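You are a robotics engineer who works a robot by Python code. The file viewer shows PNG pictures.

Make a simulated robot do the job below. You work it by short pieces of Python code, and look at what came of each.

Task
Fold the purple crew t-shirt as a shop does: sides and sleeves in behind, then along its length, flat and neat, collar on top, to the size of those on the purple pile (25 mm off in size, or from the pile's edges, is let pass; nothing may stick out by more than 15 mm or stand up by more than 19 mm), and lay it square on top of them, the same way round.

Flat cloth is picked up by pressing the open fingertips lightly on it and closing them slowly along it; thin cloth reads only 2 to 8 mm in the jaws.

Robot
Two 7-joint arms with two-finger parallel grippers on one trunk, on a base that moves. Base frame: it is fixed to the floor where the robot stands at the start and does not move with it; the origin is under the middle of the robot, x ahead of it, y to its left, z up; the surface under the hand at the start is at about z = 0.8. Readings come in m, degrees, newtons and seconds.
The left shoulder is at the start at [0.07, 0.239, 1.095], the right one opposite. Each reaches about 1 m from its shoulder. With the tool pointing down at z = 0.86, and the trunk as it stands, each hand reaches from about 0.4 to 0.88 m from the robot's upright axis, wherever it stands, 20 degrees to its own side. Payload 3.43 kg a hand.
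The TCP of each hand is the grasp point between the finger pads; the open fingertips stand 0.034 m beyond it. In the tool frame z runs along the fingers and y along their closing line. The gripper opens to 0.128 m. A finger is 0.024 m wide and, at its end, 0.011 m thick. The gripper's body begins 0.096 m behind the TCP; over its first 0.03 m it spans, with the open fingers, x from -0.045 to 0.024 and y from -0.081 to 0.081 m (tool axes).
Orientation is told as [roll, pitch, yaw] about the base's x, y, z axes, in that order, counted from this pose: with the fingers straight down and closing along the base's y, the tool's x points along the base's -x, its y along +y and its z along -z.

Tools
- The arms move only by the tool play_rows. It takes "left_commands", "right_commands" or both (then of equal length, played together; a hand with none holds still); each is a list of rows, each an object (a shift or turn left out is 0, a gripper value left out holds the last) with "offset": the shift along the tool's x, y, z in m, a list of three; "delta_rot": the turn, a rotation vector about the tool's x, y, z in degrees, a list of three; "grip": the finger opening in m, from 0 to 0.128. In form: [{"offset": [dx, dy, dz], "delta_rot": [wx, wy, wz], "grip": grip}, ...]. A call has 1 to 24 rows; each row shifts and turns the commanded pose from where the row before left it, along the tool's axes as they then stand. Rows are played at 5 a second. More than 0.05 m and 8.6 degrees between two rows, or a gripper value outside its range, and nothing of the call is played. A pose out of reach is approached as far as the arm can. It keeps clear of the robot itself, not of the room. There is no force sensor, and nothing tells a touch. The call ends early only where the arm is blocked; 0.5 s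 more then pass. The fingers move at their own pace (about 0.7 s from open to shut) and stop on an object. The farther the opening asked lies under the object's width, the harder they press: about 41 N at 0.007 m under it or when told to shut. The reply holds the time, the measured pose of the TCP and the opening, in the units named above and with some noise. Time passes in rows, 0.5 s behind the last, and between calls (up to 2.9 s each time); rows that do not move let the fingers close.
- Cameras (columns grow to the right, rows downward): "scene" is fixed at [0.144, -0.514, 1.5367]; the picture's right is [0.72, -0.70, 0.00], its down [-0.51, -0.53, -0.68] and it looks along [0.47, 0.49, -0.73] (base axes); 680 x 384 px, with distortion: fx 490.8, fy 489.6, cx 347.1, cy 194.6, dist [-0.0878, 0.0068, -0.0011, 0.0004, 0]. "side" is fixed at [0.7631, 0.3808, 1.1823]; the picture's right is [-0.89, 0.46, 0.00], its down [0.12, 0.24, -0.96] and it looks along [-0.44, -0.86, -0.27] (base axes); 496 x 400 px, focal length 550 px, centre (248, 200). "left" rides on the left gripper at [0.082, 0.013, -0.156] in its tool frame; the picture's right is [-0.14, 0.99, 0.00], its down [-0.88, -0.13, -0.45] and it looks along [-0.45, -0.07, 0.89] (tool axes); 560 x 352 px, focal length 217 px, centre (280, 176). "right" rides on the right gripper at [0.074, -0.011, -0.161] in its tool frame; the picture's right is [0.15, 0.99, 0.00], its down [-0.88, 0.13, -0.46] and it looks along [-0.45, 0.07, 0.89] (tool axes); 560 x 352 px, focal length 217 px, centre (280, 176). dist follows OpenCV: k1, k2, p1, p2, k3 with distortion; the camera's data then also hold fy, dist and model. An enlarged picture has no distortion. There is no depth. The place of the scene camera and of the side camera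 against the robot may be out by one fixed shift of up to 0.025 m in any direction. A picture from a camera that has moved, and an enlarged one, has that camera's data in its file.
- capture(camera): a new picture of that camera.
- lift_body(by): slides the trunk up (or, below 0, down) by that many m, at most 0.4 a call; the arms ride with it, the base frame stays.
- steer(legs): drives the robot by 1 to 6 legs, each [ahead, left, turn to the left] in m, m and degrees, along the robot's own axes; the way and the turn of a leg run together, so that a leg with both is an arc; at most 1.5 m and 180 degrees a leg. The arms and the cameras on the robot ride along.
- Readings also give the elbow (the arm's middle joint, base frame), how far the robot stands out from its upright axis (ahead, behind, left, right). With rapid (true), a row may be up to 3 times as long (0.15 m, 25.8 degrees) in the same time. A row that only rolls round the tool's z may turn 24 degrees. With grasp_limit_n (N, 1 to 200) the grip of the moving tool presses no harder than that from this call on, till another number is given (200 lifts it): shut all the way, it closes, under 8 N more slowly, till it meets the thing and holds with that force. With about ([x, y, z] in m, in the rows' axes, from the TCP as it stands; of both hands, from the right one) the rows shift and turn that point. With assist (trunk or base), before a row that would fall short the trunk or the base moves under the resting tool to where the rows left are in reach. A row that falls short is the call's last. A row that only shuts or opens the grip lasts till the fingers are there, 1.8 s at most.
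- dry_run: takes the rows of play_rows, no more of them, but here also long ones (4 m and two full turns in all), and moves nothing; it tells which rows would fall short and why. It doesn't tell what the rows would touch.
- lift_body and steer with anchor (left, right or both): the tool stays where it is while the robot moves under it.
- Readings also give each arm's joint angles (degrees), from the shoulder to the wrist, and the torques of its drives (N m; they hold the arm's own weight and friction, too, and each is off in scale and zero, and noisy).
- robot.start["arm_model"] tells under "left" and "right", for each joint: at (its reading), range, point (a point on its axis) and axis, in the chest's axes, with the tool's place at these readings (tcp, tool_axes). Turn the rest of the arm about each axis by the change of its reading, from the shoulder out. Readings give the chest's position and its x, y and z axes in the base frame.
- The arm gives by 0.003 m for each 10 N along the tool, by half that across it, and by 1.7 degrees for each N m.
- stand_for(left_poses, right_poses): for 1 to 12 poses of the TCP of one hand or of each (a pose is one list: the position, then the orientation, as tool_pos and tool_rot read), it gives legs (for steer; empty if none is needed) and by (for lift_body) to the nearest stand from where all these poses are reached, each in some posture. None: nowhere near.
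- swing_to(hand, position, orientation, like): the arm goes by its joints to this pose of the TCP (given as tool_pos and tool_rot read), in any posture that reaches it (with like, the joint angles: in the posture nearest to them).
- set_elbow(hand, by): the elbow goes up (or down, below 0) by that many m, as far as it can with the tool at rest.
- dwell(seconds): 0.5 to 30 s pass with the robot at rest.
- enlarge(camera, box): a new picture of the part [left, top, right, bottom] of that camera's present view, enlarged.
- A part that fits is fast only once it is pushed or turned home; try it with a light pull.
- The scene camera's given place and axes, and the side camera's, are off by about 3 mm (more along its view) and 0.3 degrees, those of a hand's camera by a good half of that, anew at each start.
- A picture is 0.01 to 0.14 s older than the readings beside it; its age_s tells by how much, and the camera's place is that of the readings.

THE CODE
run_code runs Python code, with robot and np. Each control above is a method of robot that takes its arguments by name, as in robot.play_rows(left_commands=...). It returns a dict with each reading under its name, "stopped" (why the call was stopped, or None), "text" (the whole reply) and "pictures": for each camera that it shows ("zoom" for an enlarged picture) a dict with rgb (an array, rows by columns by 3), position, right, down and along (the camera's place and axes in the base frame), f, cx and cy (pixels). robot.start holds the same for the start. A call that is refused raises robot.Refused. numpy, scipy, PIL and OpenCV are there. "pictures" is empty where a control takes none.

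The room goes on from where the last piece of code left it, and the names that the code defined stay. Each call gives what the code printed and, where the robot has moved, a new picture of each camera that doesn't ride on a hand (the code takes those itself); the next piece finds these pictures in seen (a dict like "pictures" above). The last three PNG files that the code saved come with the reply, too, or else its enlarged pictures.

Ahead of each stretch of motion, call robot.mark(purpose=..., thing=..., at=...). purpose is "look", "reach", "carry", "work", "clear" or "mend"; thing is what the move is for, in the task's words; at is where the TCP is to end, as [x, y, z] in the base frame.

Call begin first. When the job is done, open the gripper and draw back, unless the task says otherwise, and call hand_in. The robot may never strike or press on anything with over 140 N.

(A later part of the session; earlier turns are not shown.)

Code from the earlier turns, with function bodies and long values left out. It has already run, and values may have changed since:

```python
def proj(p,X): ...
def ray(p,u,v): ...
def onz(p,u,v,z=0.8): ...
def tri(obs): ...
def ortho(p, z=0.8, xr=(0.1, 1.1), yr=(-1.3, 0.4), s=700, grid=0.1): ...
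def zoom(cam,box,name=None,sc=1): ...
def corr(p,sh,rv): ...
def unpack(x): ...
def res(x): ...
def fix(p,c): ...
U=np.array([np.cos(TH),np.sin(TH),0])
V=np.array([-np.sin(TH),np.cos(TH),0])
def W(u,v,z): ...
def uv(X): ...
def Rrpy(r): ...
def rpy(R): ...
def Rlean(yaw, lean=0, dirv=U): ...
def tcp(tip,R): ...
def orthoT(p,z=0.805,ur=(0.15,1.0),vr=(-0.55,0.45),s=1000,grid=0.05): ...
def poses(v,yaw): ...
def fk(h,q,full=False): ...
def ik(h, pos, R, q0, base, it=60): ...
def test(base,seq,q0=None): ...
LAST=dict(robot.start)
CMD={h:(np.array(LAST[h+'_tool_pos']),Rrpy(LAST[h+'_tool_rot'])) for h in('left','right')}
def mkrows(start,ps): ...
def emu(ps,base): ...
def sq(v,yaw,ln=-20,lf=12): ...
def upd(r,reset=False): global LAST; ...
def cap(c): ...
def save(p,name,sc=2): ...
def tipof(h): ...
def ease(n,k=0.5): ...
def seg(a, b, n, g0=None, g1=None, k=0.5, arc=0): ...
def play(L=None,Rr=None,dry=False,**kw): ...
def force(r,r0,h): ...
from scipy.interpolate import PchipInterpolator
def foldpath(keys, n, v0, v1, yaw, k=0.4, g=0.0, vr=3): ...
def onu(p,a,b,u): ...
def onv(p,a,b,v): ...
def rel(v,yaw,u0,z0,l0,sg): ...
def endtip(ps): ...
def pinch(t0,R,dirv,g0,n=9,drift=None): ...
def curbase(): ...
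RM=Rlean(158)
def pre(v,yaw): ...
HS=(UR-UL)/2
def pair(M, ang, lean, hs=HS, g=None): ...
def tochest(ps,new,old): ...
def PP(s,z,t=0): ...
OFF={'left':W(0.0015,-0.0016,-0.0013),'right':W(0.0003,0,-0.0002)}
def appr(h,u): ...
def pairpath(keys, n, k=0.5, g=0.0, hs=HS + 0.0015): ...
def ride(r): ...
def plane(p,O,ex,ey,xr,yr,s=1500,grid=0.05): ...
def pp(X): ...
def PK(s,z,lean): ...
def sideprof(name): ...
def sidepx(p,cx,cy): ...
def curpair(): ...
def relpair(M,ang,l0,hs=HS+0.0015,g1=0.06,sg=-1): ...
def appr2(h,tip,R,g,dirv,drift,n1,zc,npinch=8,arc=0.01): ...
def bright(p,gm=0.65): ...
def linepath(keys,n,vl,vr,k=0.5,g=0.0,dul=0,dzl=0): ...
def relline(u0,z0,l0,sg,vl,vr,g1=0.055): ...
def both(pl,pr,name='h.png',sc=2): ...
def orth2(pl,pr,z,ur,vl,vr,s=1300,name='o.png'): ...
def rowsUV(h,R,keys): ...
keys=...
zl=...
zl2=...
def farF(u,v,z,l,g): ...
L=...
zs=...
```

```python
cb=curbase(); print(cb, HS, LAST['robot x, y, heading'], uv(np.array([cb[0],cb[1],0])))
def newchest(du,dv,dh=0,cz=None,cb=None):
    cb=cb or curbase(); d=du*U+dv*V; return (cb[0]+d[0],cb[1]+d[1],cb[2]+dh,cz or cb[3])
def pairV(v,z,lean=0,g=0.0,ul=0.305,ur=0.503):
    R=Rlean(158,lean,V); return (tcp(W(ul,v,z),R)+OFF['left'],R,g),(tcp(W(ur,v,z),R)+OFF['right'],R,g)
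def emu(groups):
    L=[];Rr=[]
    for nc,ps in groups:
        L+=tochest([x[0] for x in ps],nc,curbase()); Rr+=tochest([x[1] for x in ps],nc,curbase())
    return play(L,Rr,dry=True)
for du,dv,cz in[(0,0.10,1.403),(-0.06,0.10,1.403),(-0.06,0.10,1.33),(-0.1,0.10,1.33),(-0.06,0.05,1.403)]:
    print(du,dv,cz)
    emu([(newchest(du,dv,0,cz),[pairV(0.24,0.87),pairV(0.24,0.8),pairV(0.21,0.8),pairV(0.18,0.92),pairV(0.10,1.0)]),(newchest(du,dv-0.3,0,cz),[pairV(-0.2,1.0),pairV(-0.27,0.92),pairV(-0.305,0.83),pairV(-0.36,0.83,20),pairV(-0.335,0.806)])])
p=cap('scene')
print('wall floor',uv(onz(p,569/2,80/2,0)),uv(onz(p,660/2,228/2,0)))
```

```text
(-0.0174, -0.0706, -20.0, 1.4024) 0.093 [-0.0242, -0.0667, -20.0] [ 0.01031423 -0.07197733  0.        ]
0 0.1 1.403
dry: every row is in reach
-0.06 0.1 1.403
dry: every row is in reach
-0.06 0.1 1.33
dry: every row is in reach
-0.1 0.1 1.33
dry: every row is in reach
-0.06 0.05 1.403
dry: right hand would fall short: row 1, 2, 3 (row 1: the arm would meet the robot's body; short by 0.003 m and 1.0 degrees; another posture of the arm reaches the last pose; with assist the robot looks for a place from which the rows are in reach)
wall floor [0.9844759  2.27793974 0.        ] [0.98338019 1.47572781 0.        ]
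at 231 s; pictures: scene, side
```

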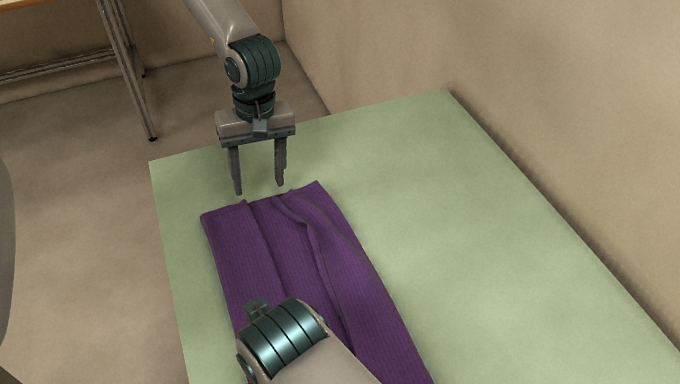

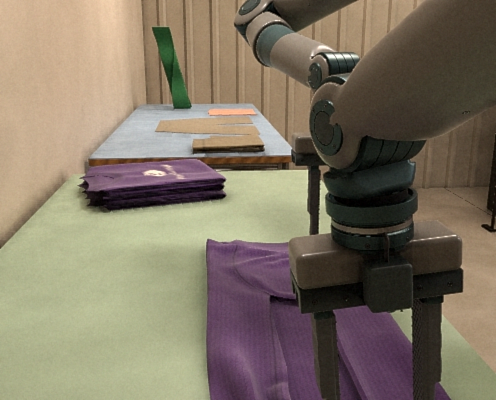

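```python
def leg(du,dv,dh=0):
    h=np.radians(LAST['robot x, y, heading'][2]); d=du*U+dv*V
    return [float(d[0]*np.cos(h)+d[1]*np.sin(h)),float(-d[0]*np.sin(h)+d[1]*np.cos(h)),dh]
q=cap('side'); zq=fix(zoom('side',[190,215,360,330],'zd.png',2),'side')
robot.mark(purpose='reach',thing='purple t-shirt, hem corners',at=list(W(0.503,0.24,0.90)))
r=robot.steer(legs=[leg(-0.02,0.11)],anchor='left'); print(r['stopped']); ride(r)
a,b=pairV(0.24,0.872,0,0.06)
L=seg((tipof('left'),CMD['left'][1]),(endtip([a])[0],a[1]),14,0.07,0.06,k=0.35,arc=0.005); Rr=seg((tipof('right'),CMD['right'][1]),(endtip([b])[0],b[1]),14,0.04,0.06,k=0.35,arc=0.02)
if play(L,Rr,dry=True):
    r=play(L,Rr)
    pl=cap('left'); pr=cap('right')
    orth2(pl,pr,0.81,(0.22,0.62),(0.0,0.34),(0.0,0.34),s=1900); both(pl,pr,sc=1.5)
```

```text
None
left tip uvz [0.4006 0.2572 0.8688] rot [5.8, -0.1, 68.3] w 0.0696 err mm [-1.5  1.6  1.3] 
   q [73.7, 41.2, -115.0, 117.2, -113.6, 66.4, -9.0] tq [18.57, 2.98, 6.71, 3.34, -0.2, -0.02, 0.05]
right tip uvz [ 0.3172 -0.103   0.8747] rot [-0.1, 0.2, -111.7] w 0.0403 err mm [-0.3 -0.   0.2] 
   q [64.2, 37.0, -114.0, 133.8, -133.2, 78.6, 17.8] tq [16.39, 2.82, 4.95, 4.64, -0.13, 0.01, 0.0]
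t 233.5 stopped None base [0.0018, 0.0392, -19.7] chest [0.0051, 0.0383, 1.4023]
dry: every row is in reach
left tip uvz [0.3049 0.2393 0.8717] rot [0.0, 0.3, 158.0] w 0.0607 err mm [-1.7  0.9  1. ] 
   q [53.0, 45.2, -100.8, 134.7, -135.4, 84.0, 92.5] tq [13.04, 5.86, 5.1, 5.32, -0.21, 0.06, 0.14]
right tip uvz [0.5029 0.2396 0.8716] rot [-0.1, -0.1, 157.9] w 0.0593 err mm [-0.3 -0.4 -0.2] 
   q [57.7, -8.7, -86.2, 69.4, -122.9, 86.5, 80.3] tq [23.47, -7.05, 6.0, 3.04, -0.11, -0.01, -0.07]
t 238.2 stopped None base [0.0018, 0.0391, -19.7] chest [0.0059, 0.0407, 1.4021]
at 238 s; pictures: scene, side, zd.png, o.png, h.png
```

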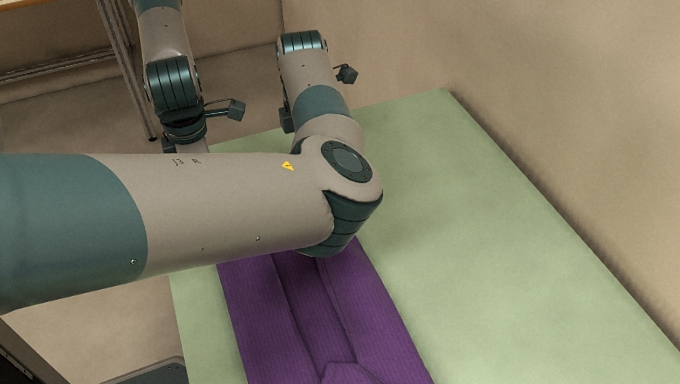

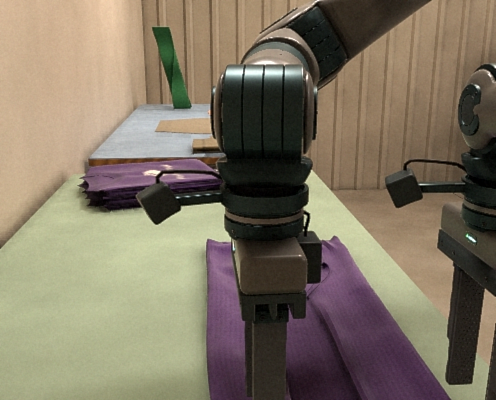

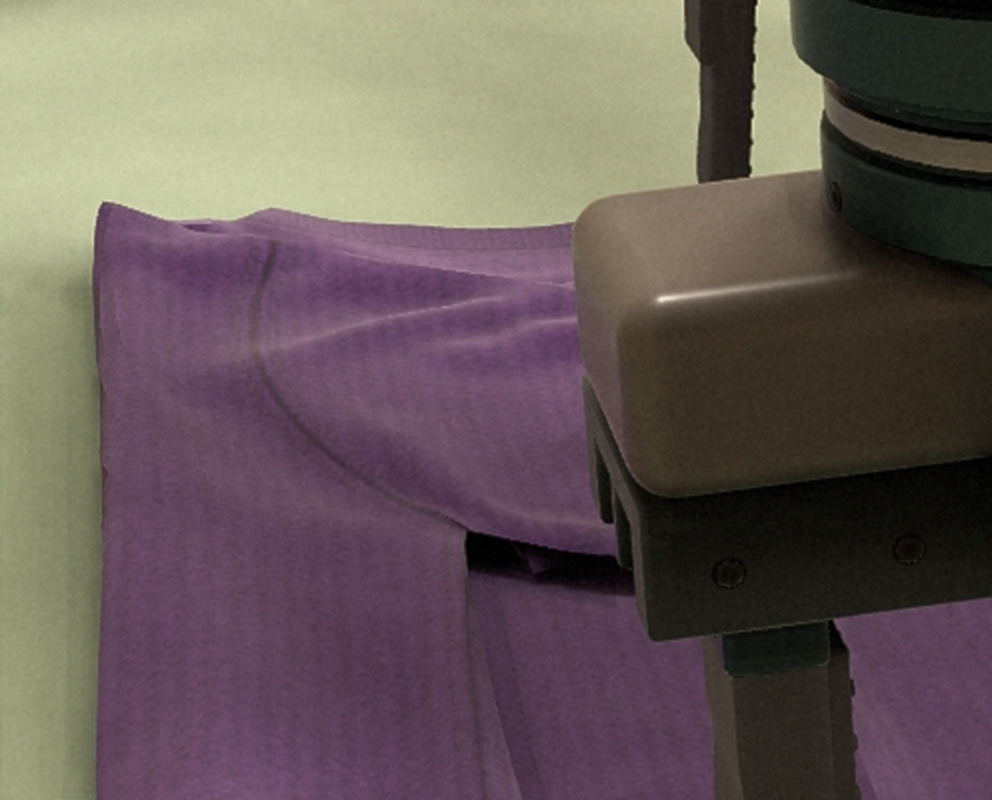

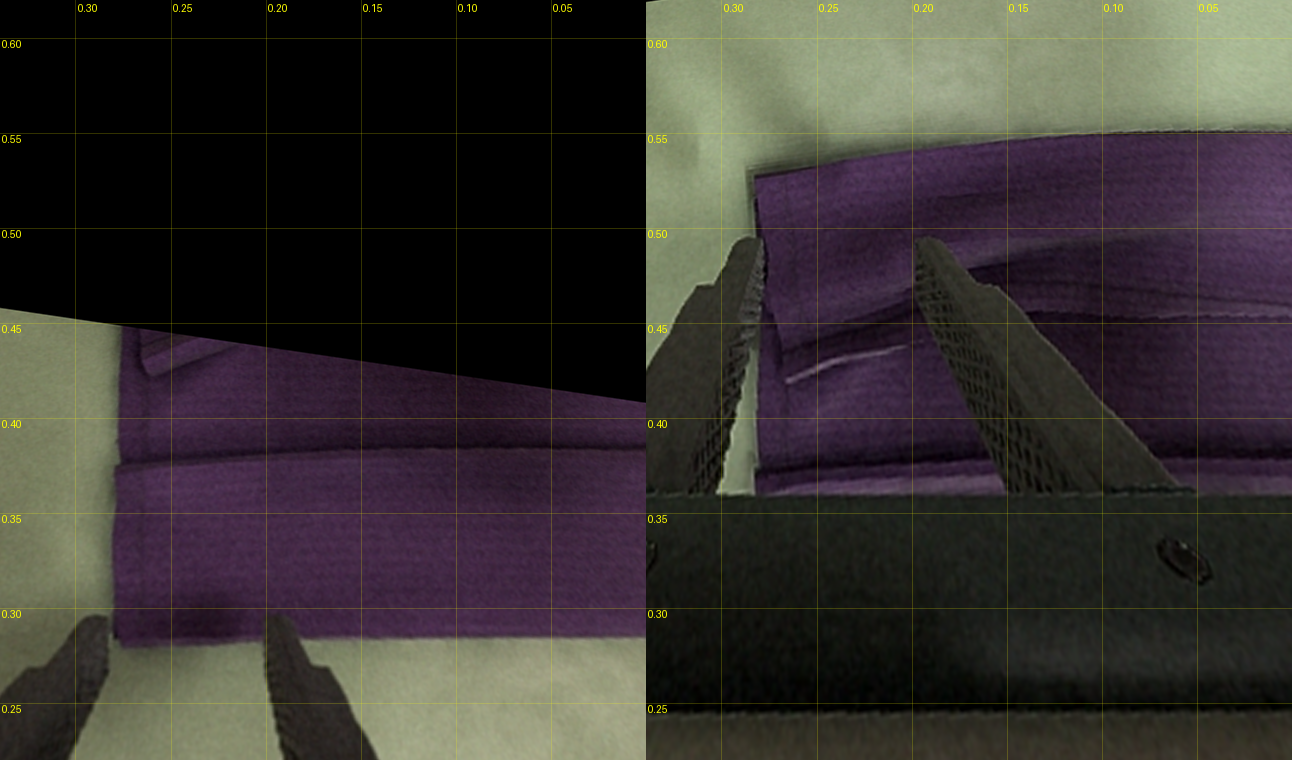

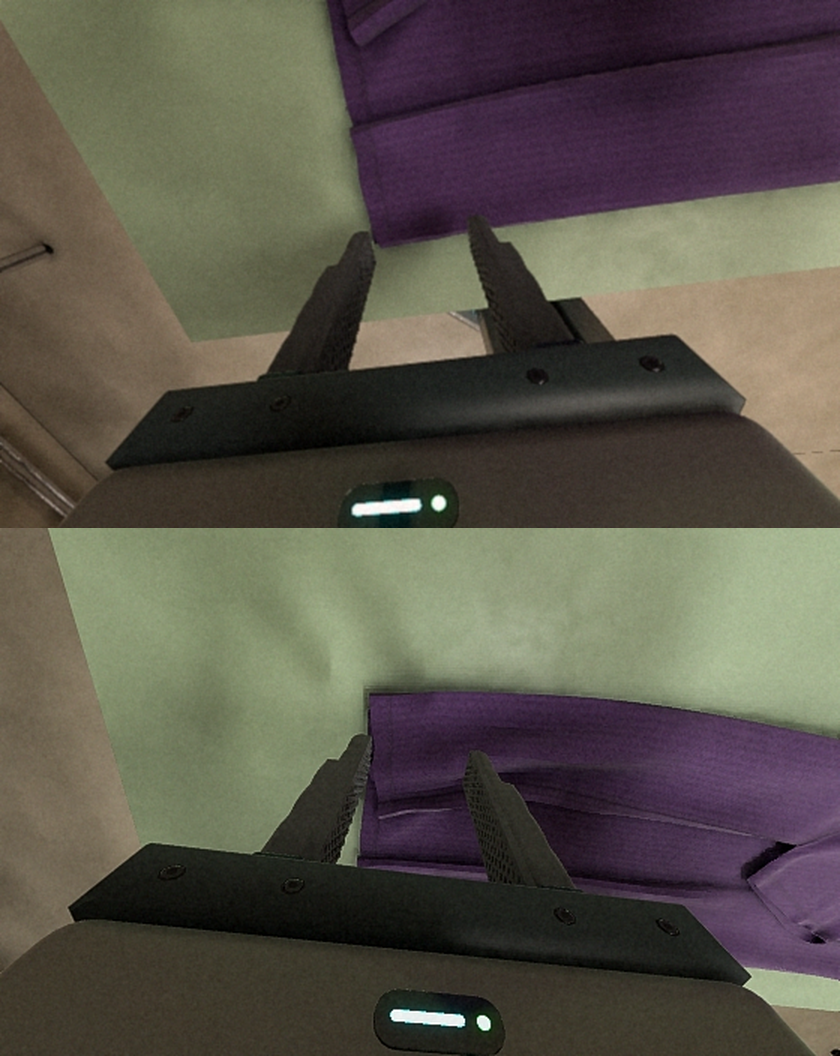

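```python
L=appr2('left',W(0.305,0.2385,0),RM,0.062,-V,None,2,0.8025,npinch=9,arc=0)
Rr=appr2('right',W(0.509,0.240,0),RM,0.062,-V,None,2,0.8025,npinch=9,arc=0)
if play(L,Rr,dry=True):
    robot.mark(purpose='reach',thing='purple t-shirt, hem corners',at=list(Rr[-1][0]))
    r=play(L,Rr)
    pl=cap('left'); pr=cap('right'); both(pl,pr,sc=2)
```

```text
dry: every row is in reach
left tip uvz [0.3053 0.21   0.8051] rot [-0.3, 0.2, 157.9] w 0.0083 err mm [-1.4  1.9  3.9] 
   q [48.2, 39.0, -103.3, 124.7, -140.5, 79.9, 92.4] tq [10.61, 4.14, 2.93, 4.26, -0.05, -0.72, 0.02]
right tip uvz [0.5088 0.2123 0.8051] rot [-0.2, -0.2, 158.2] w 0.0083 err mm [-0.3  1.2  2.8] 
   q [53.8, -6.9, -88.7, 64.1, -125.0, 79.6, 75.8] tq [19.88, -5.02, 3.92, 2.5, -0.21, 0.46, -0.04]
t 246.6 stopped None base [0.0018, 0.0391, -19.7] chest [0.0047, 0.0408, 1.4025]
at 247 s; pictures: scene, side, h.png
```

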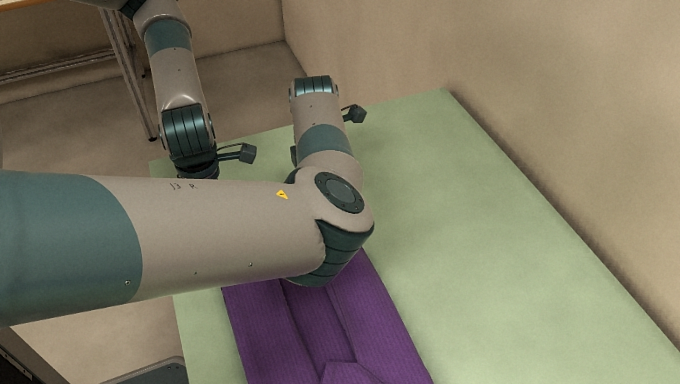

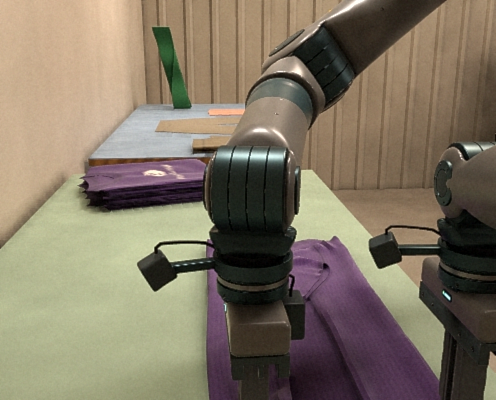

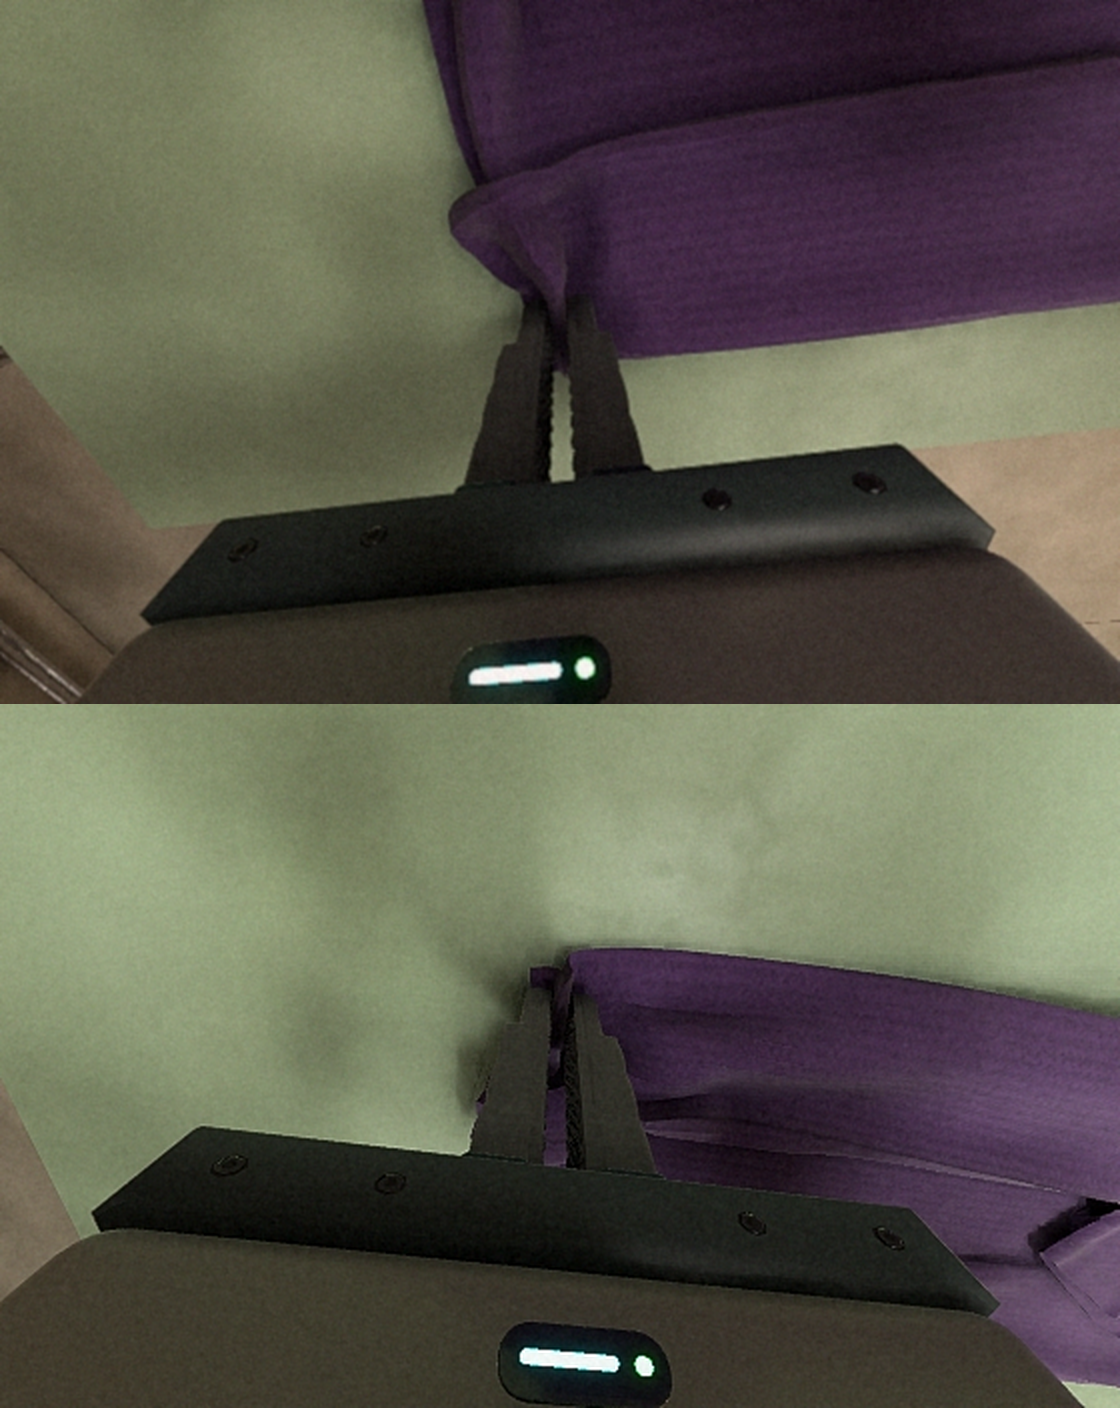

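```python
def pathV(keys,n,k=0.4,g=0.0,ul=0.304,ur=0.510):
    K=np.array(keys,float); s=np.r_[0,np.cumsum(np.hypot(np.diff(K[:,0]),np.diff(K[:,1]))+1e-4)]; s/=s[-1]
    f=PchipInterpolator(s,K); L=[];Rr=[]
    for t in ease(n,k):
        v,z,l=f(min(t,1)); a,b=pairV(v,z,l,g,ul,ur); L.append(a);Rr.append(b)
    return L,Rr
L,Rr=pathV([(0.209,0.803,0),(0.204,0.845,0),(0.187,0.895,0),(0.158,0.945,0),(0.125,0.982,0),(0.095,1.003,0)],11)
if play(L,Rr,dry=True):
    robot.mark(purpose='work',thing='purple t-shirt, lengthwise fold: hem up to the shoulders',at=list(W(0.51,-0.304,0.866)))
    r=play(L,Rr)
    pl=cap('left'); pr=cap('right'); both(pl,pr,sc=1.5); q=cap('side'); save(q,'d.png',2); p=cap('scene'); save(p,'s.png',2)
```

```text
dry: every row is in reach
left tip uvz [0.3039 0.0955 1.003 ] rot [-0.1, 0.1, 157.9] w 0.0081 err mm [-1.6  2.1  1.3] 
   q [65.9, 19.7, -93.5, 139.4, -114.0, 99.9, 116.0] tq [17.52, 0.23, 5.66, 3.5, 0.02, 0.05, 0.1]
right tip uvz [0.5103 0.0944 1.0035] rot [0.1, -0.2, 158.2] w 0.0081 err mm [ 0.1 -0.5  0.7] 
   q [65.7, 11.4, -79.0, 100.2, -112.7, 99.4, 86.6] tq [25.31, -2.14, 8.1, 2.13, -0.15, 0.04, -0.04]
t 250.2 stopped None base [0.0018, 0.0391, -19.7] chest [0.0059, 0.0388, 1.4026]
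at 250 s; pictures: scene, side, h.png, d.png, s.png
```

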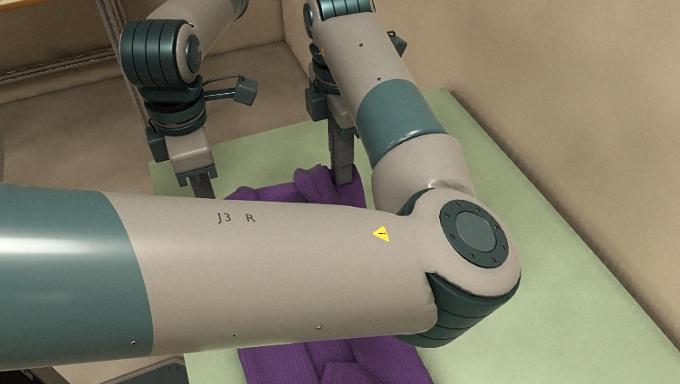

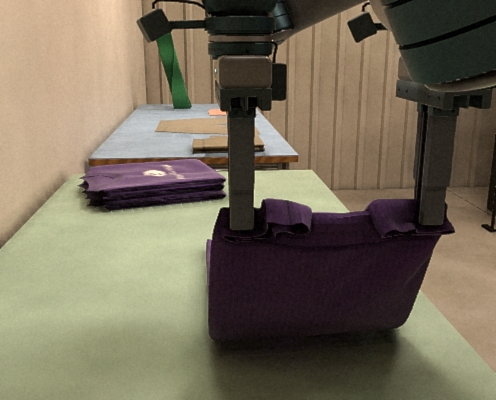

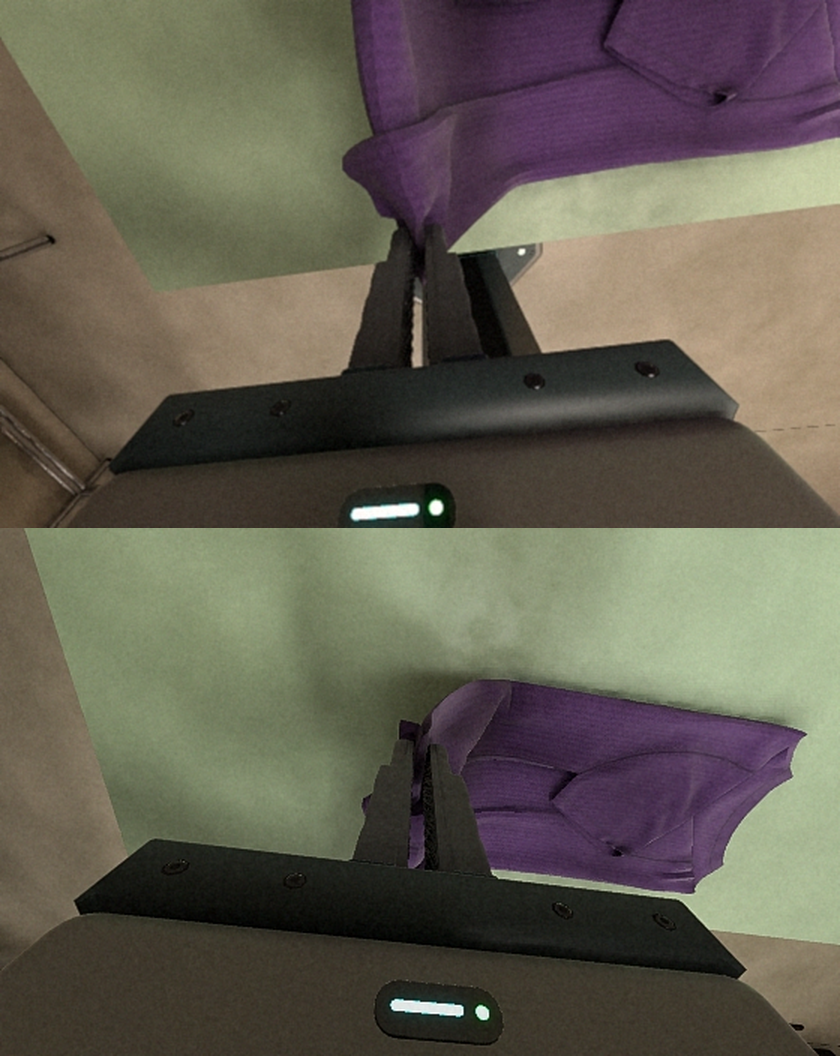

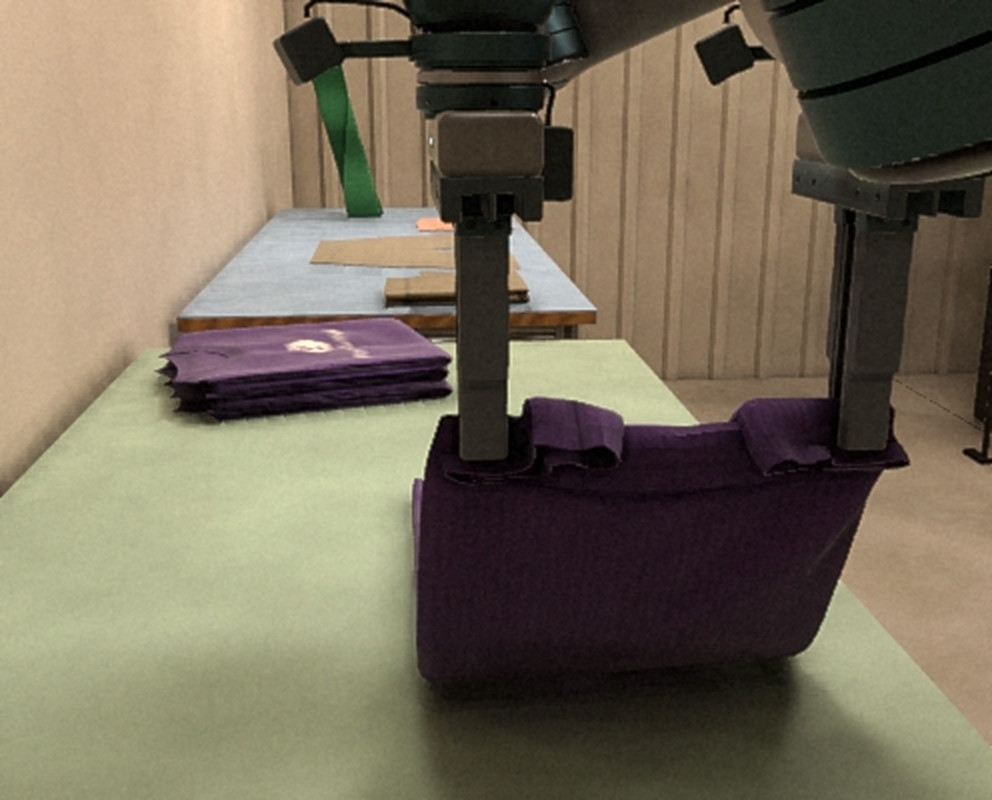

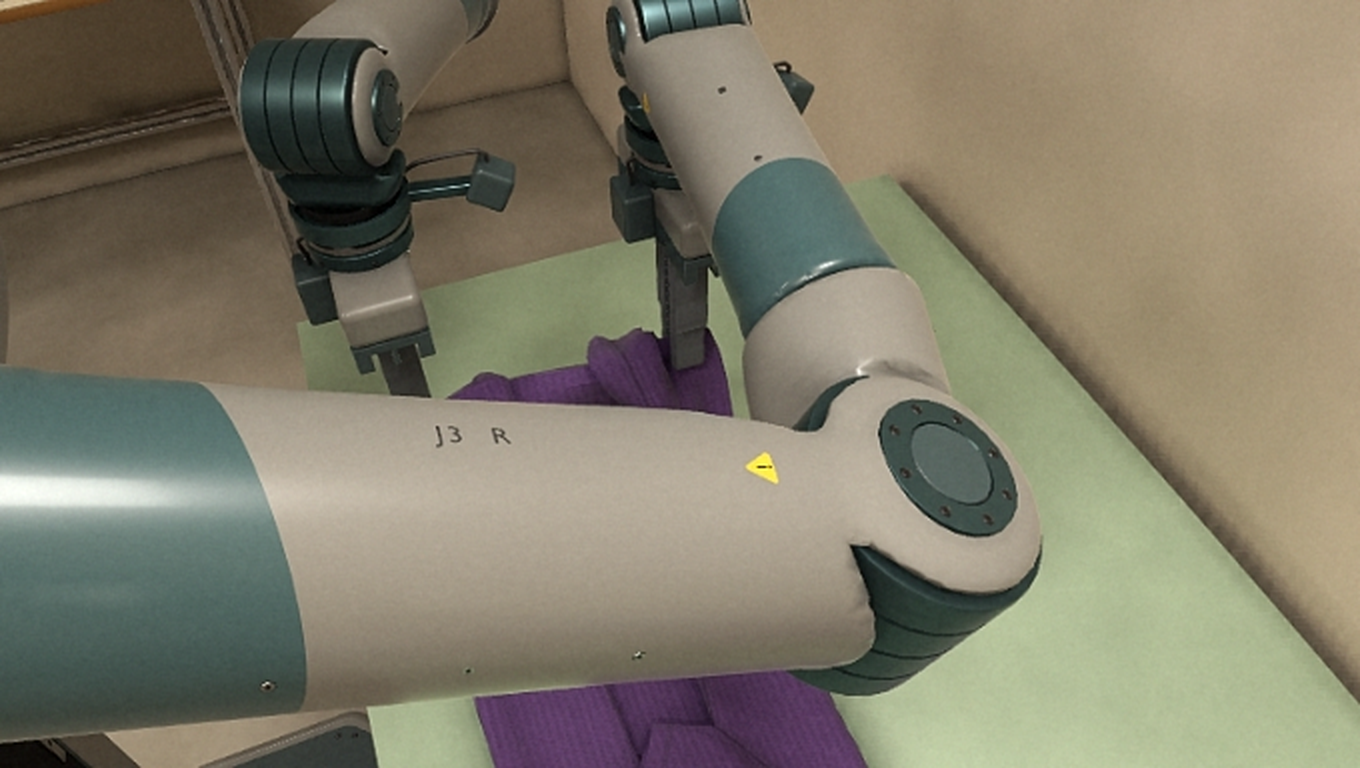

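```python
zr=fix(zoom('right',[270,80,560,270]),'right')
orthoT(zr,0.81,(0.22,0.62),(-0.46,0.1),2200).save('o.png')
for nm,a,b in[('far sh',(806/1.5,(733-528)/1.5),(207.5,239.5)),('near sh',(692/1.5,(892-528)/1.5),(334.5,236.5))]:
    print(nm,uv(onz(pr,*a,0.81)).round(3),uv(onz(pr,*a,0.82)).round(3))
print(uv(onz(zq,104/2,203/2,0.82)).round(3),uv(onz(zq,104/2,203/2,0.83)).round(3))
X,e=tri([(pr,806/1.5,(733-528)/1.5),(zq,104/2,203/2)]);print(uv(X),e)
X,e=tri([(pr,792/1.5,(777-528)/1.5),(zq,272/2,209/2)]);print(uv(X),e)
```

```text
far sh [ 0.541 -0.375  0.81 ] [ 0.542 -0.362  0.82 ]
near sh [ 0.279 -0.374  0.81 ] [ 0.287 -0.362  0.82 ]
[ 0.542 -0.378  0.82 ] [ 0.542 -0.351  0.83 ]
[ 0.54258883 -0.34891749  0.83051918] [array([-0.1,  0.2]), array([-0.4,  0.2])]
[ 0.48368565 -0.3993724   0.80824752] [array([-0. ,  0.2]), array([-0.4,  0.3])]
at 250 s; pictures: o.png
```

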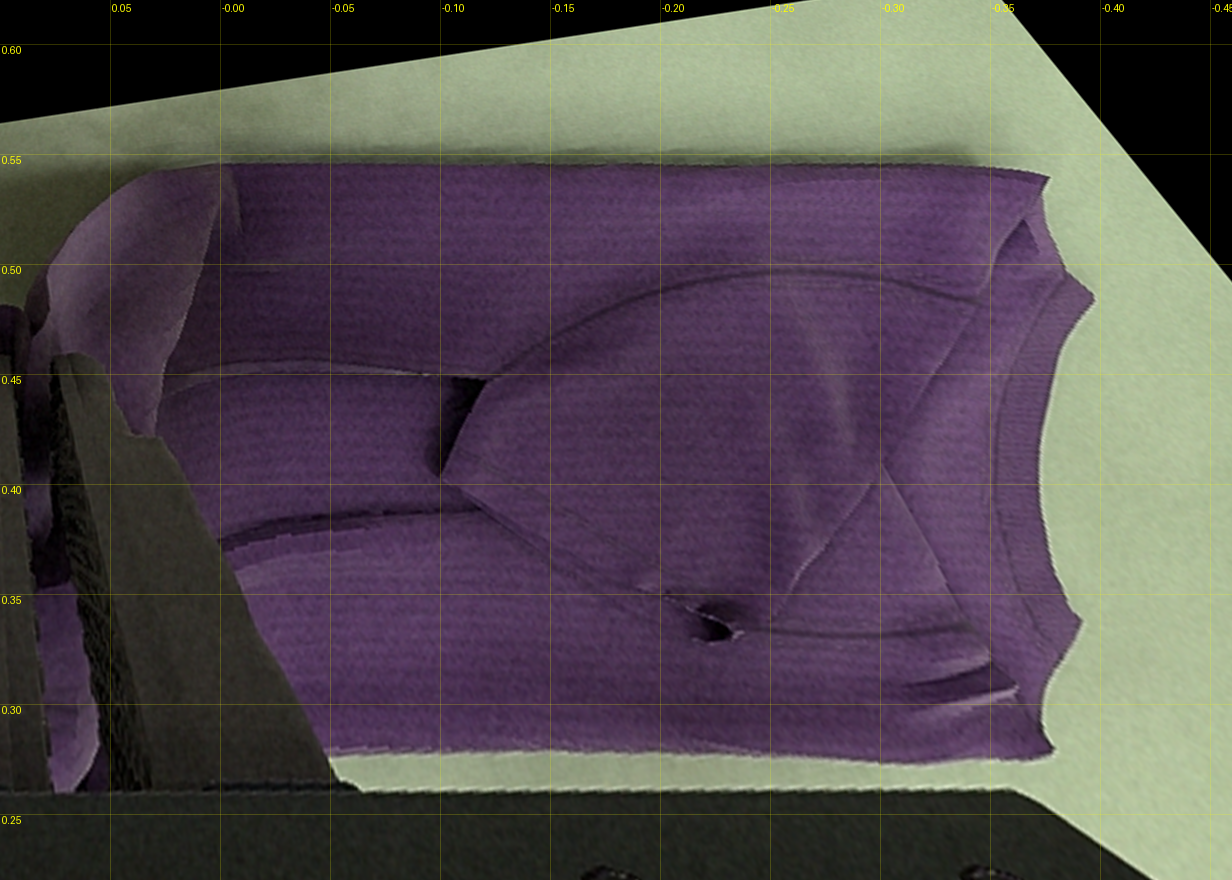

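```python
r=robot.steer(legs=[leg(0.004,-0.27)]); print(r['stopped']); ride(r)
v0=uv(tipof('right')-OFF['right'])[1]
L,Rr=pathV([(v0,1.003,0),(-0.215,0.965,0),(-0.25,0.915,0),(-0.272,0.872,0),(-0.287,0.836,0)],10,ul=0.308,ur=0.514)
if not r['stopped'] and abs(v0+0.175)<0.02 and play(L,Rr,dry=True):
    r=play(L,Rr)
    pl=cap('left'); pr=cap('right'); both(pl,pr,sc=1.5); zq=fix(zoom('side',[170,190,390,360],'d.png',2),'side'); p=cap('scene'); orthoT(p,0.812,(0.2,0.65),(-0.3,0.1),1600).save('s.png')
```

```text
None
left tip uvz [ 0.3069 -0.1847  1.0034] rot [-0.1, 0.0, 157.5] w 0.0081 err mm [-1.5  1.6  1.3] 
   q [65.9, 19.7, -93.4, 139.3, -113.9, 99.8, 116.0] tq [16.55, 0.97, 6.45, 3.73, -0.14, -0.22, -0.04]
right tip uvz [ 0.5134 -0.1864  1.0036] rot [0.0, -0.2, 157.9] w 0.0081 err mm [-0.3 -0.   0.2] 
   q [65.7, 11.5, -79.0, 100.3, -112.7, 99.4, 86.6] tq [24.42, -1.98, 7.92, 2.44, -0.22, -0.12, -0.07]
t 252.7 stopped None base [-0.1046, -0.2154, -20.3] chest [-0.0958, -0.2204, 1.4026]
dry: every row is in reach
left tip uvz [ 0.3079 -0.2869  0.8367] rot [0.0, 0.0, 158.1] w 0.0081 err mm [-1.6  1.7  2. ] 
   q [52.7, 7.8, -104.0, 112.7, -131.4, 88.9, 108.2] tq [15.7, -2.44, 6.33, 5.26, -0.19, -0.01, -0.02]
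right tip uvz [ 0.5134 -0.285   0.8359] rot [0.0, -0.2, 157.9] w 0.0081 err mm [-0.8  2.   0.1] 
   q [53.6, 22.6, -85.4, 95.6, -124.4, 83.8, 75.6] tq [22.35, 0.65, 7.15, 3.38, -0.04, 0.0, -0.08]
t 255.9 stopped None base [-0.1046, -0.2152, -20.3] chest [-0.0959, -0.2197, 1.4025]
at 256 s; pictures: scene, side, h.png, d.png, s.png
```

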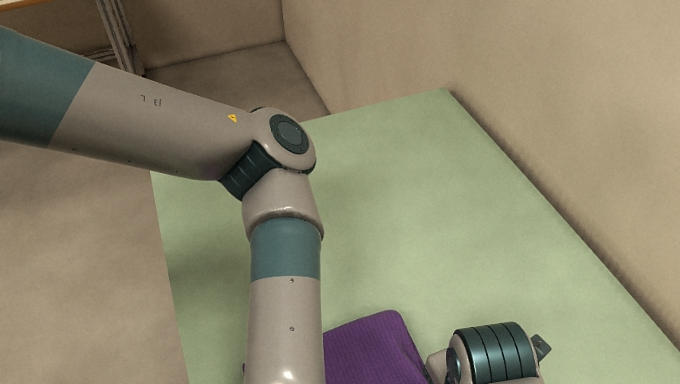

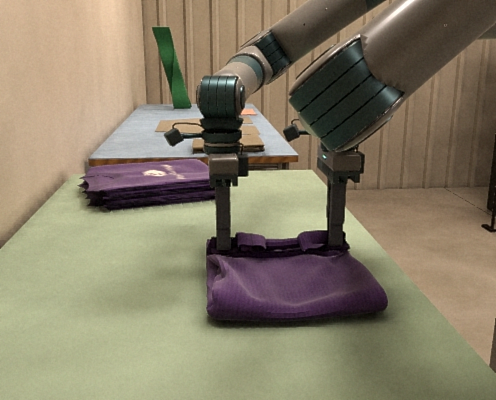

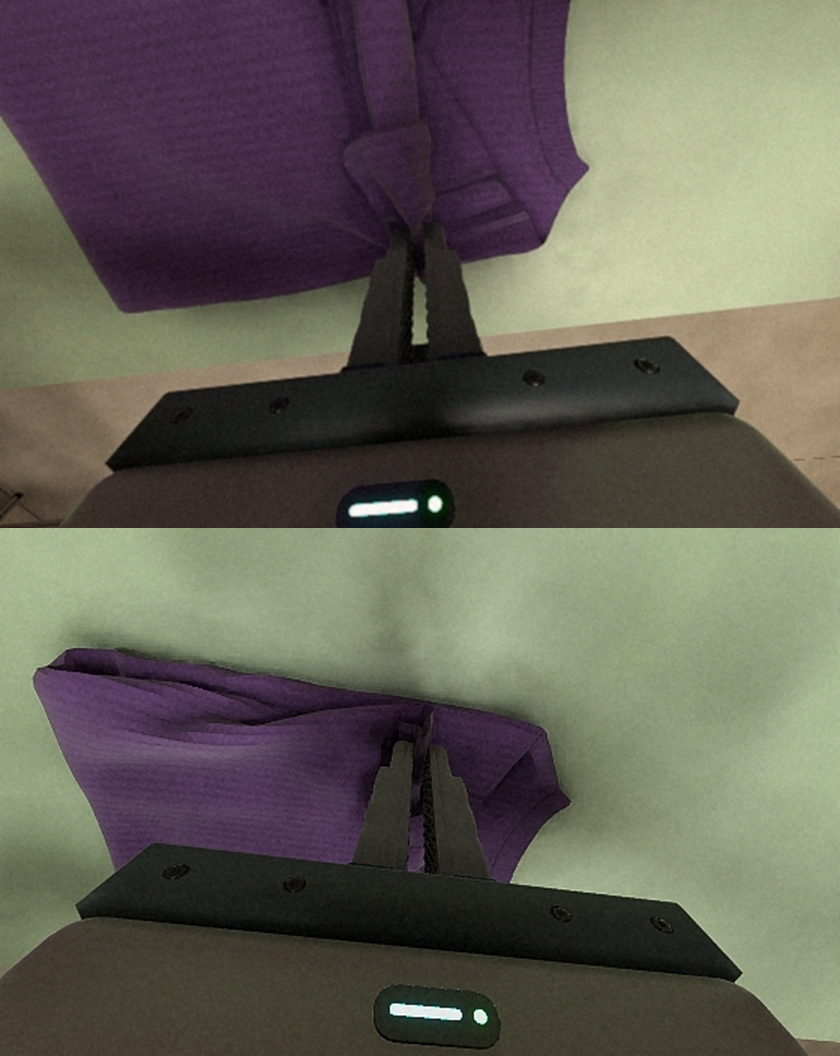

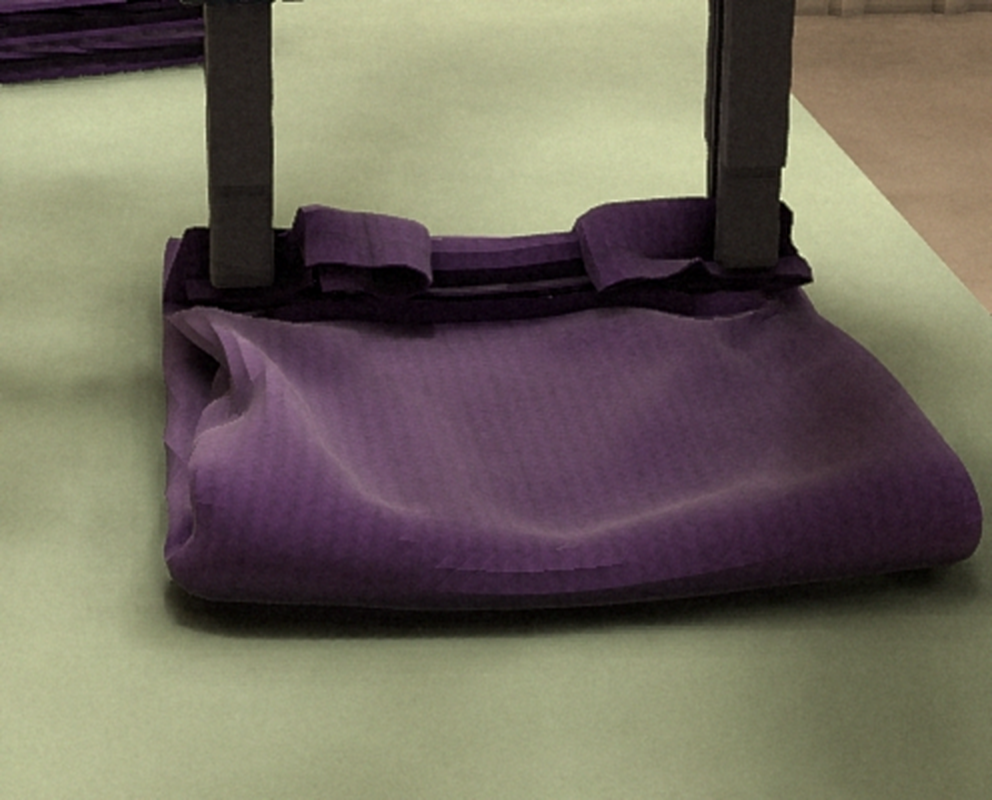

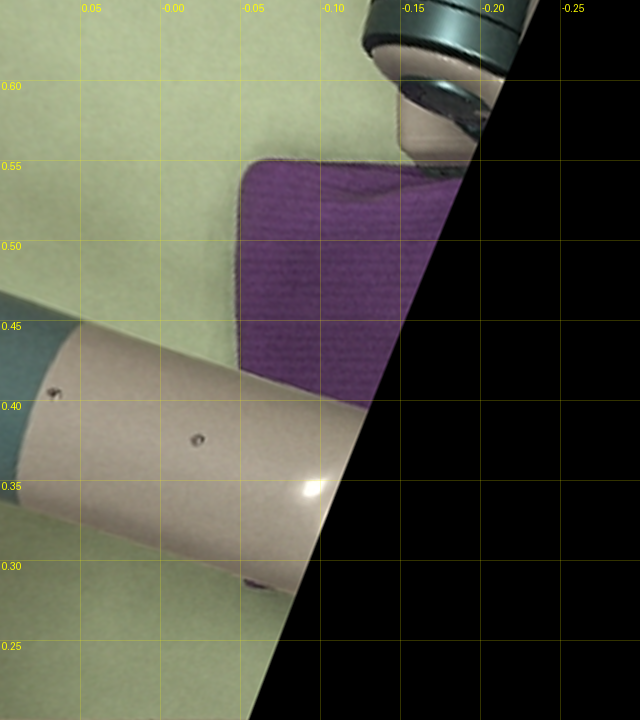

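```python
zr=fix(zoom('right',[10,60,300,240]),'right'); g=dict(zr); g['rgb']=(255*(zr['rgb']/255.)**0.7).astype('u1'); save(g,'zr.png',2.4)
zq2=fix(zoom('side',[195,235,285,325]),'side'); g=dict(zq2); g['rgb']=(255*(zq2['rgb']/255.)**0.7).astype('u1'); save(g,'zq.png',2.2)
zs=fix(zoom('scene',[320,290,450,384]),'scene'); g=dict(zs); g['rgb']=(255*(zs['rgb']/255.)**0.7).astype('u1'); save(g,'zs.png',1.6)
```

```text
at 256 s; pictures: zr.png, zq.png, zs.png
```

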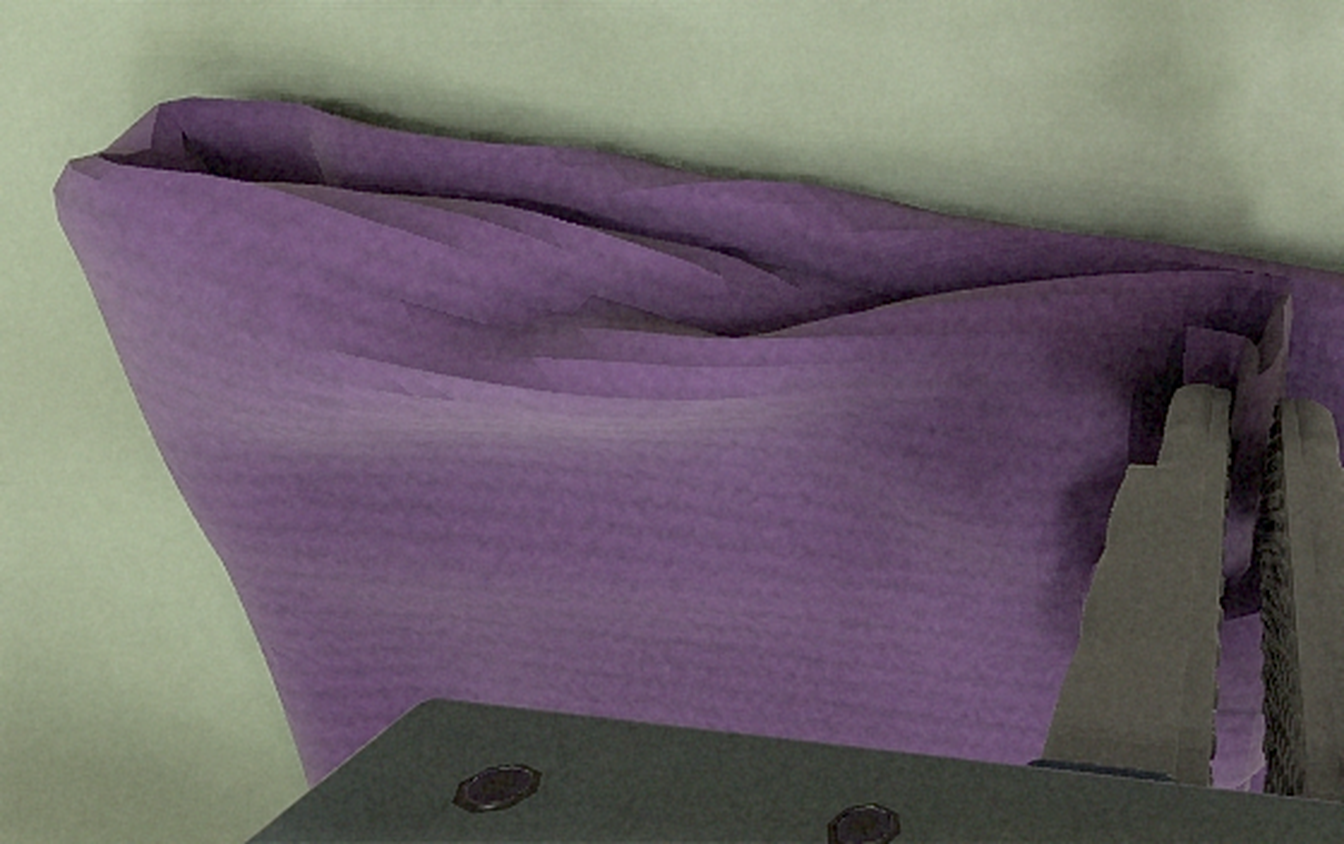

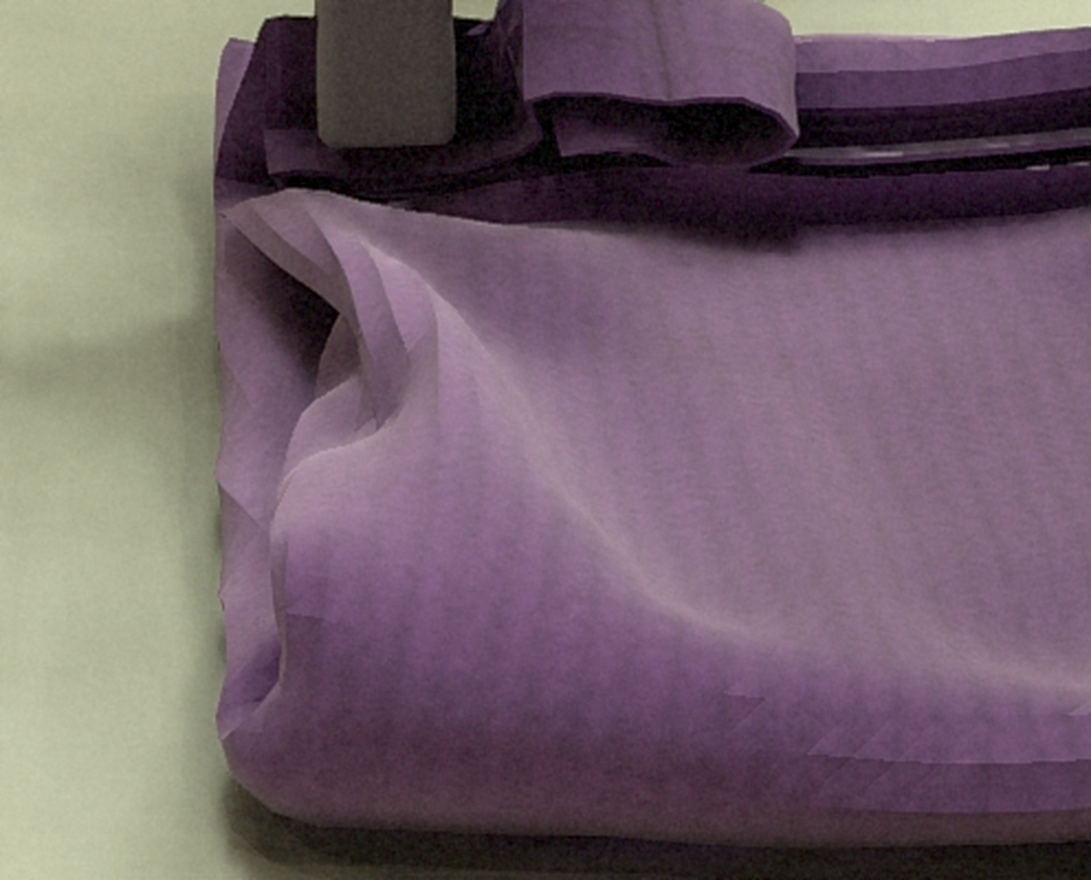

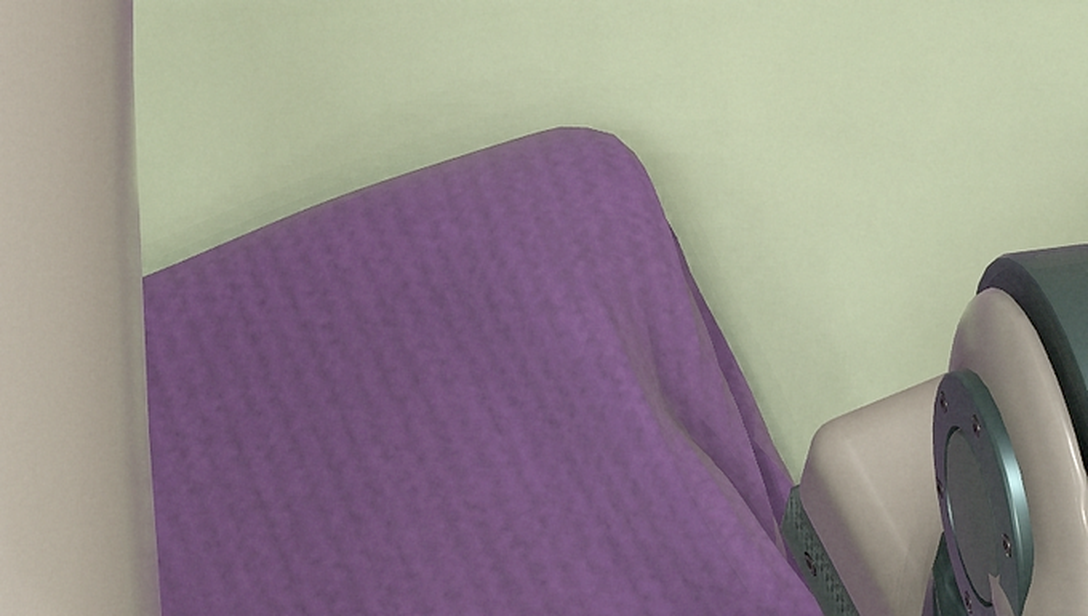

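```python
X,e=tri([(zr,740/2.4,337/2.4),(zs,700/1.6,450/1.6)]);print(uv(X).round(3),e, proj(zq2,X)[0]*2.2)
X,e=tri([(zr,740/2.4,337/2.4),(zq2,335/2.2,240/2.2)]);print(uv(X).round(3),e, proj(zs,X)[0]*1.6)
X,e=tri([(zr,62/2.4,175/2.4),(zs,580/1.6,128/1.6)]);print('corner top',uv(X).round(3),e, proj(zq2,X)[0]*2.2)
# height of the fold end's silhouette
for a,b in[(560,535),(370,497),(780,475),(560,608),(250,600),(970,555)]: print((a,b),onv(zq,a/2,b/2,-0.07).round(3))
print(onv(zq2,310/2.2,190/2.2,-0.17).round(3),onv(zq2,310/2.2,190/2.2,-0.22).round(3))
```

```text
[ 0.521 -0.164  0.83 ] [array([-33.4,  -5.3]), array([ 9.1, 38.9])] [385.74558894 417.0397552 ]
[ 0.528 -0.19   0.851] [array([0. , 0.1]), array([0. , 0.2])] [803.55902336 564.32927584]
corner top [ 0.534 -0.062  0.834] [array([1.5, 0.7]), array([ 0.4, -1.3])] [325.49845835 680.88805563]
(560, 535) [ 0.422 -0.07   0.824]
(370, 497) [ 0.484 -0.07   0.84 ]
(780, 475) [ 0.35  -0.07   0.842]
(560, 608) [ 0.421 -0.07   0.798]
(250, 600) [ 0.523 -0.07   0.806]
(970, 555) [ 0.285 -0.07   0.811]
[ 0.532 -0.17   0.868] [ 0.531 -0.22   0.848]
at 256 s; pictures: none, as the robot has not moved
```

```python
def trailV(v,z,l,g,ul=0.308,ur=0.514):
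    a=np.radians(l); return pairV(v-g/2*np.cos(a),z+g/2*np.sin(a),l,g,ul,ur)
ks=[(-0.280,0.836,3,0.02),(-0.276,0.836,8,0.04),(-0.279,0.834,14,0.055),(-0.294,0.831,18,0.06),(-0.312,0.829,20,0.06),(-0.33,0.828,20,0.06),(-0.347,0.828,20,0.06),(-0.360,0.832,17,0.06),(-0.361,0.852,11,0.064),(-0.338,0.876,4,0.07),(-0.30,0.885,0,0.07)]
ps=[trailV(*k) for k in ks]; L=[x[0] for x in ps]; Rr=[x[1] for x in ps]
if play(L,Rr,dry=True):
    robot.mark(purpose='work',thing='purple t-shirt, lay the hem flat on the shoulders',at=list(Rr[-1][0]))
    r=play(L,Rr)
    pl=cap('left'); pr=cap('right'); both(pl,pr,sc=1.5); zq=fix(zoom('side',[180,200,400,340],'d.png',2),'side')
    orth2(pl,pr,0.822,(0.22,0.62),(-0.45,-0.02),(-0.45,-0.02),s=1500)
```

```text
dry: every row is in reach
left tip uvz [ 0.3081 -0.3345  0.8853] rot [0.1, 0.0, 158.1] w 0.0698 err mm [-1.4  2.2  1.6] 
   q [55.0, 1.2, -100.1, 112.1, -126.5, 94.0, 110.9] tq [16.31, -4.64, 6.98, 4.87, -0.13, -0.05, 0.04]
right tip uvz [ 0.5136 -0.3329  0.8855] rot [-0.2, 0.0, 158.0] w 0.0701 err mm [-0.7  1.9  0.7] 
   q [56.6, 29.9, -83.4, 104.3, -120.7, 86.7, 75.5] tq [22.05, 2.44, 7.85, 3.39, -0.06, -0.1, 0.0]
t 258.7 stopped None base [-0.1045, -0.2151, -20.3] chest [-0.0959, -0.22, 1.4026]
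at 259 s; pictures: scene, side, h.png, d.png, o.png
```

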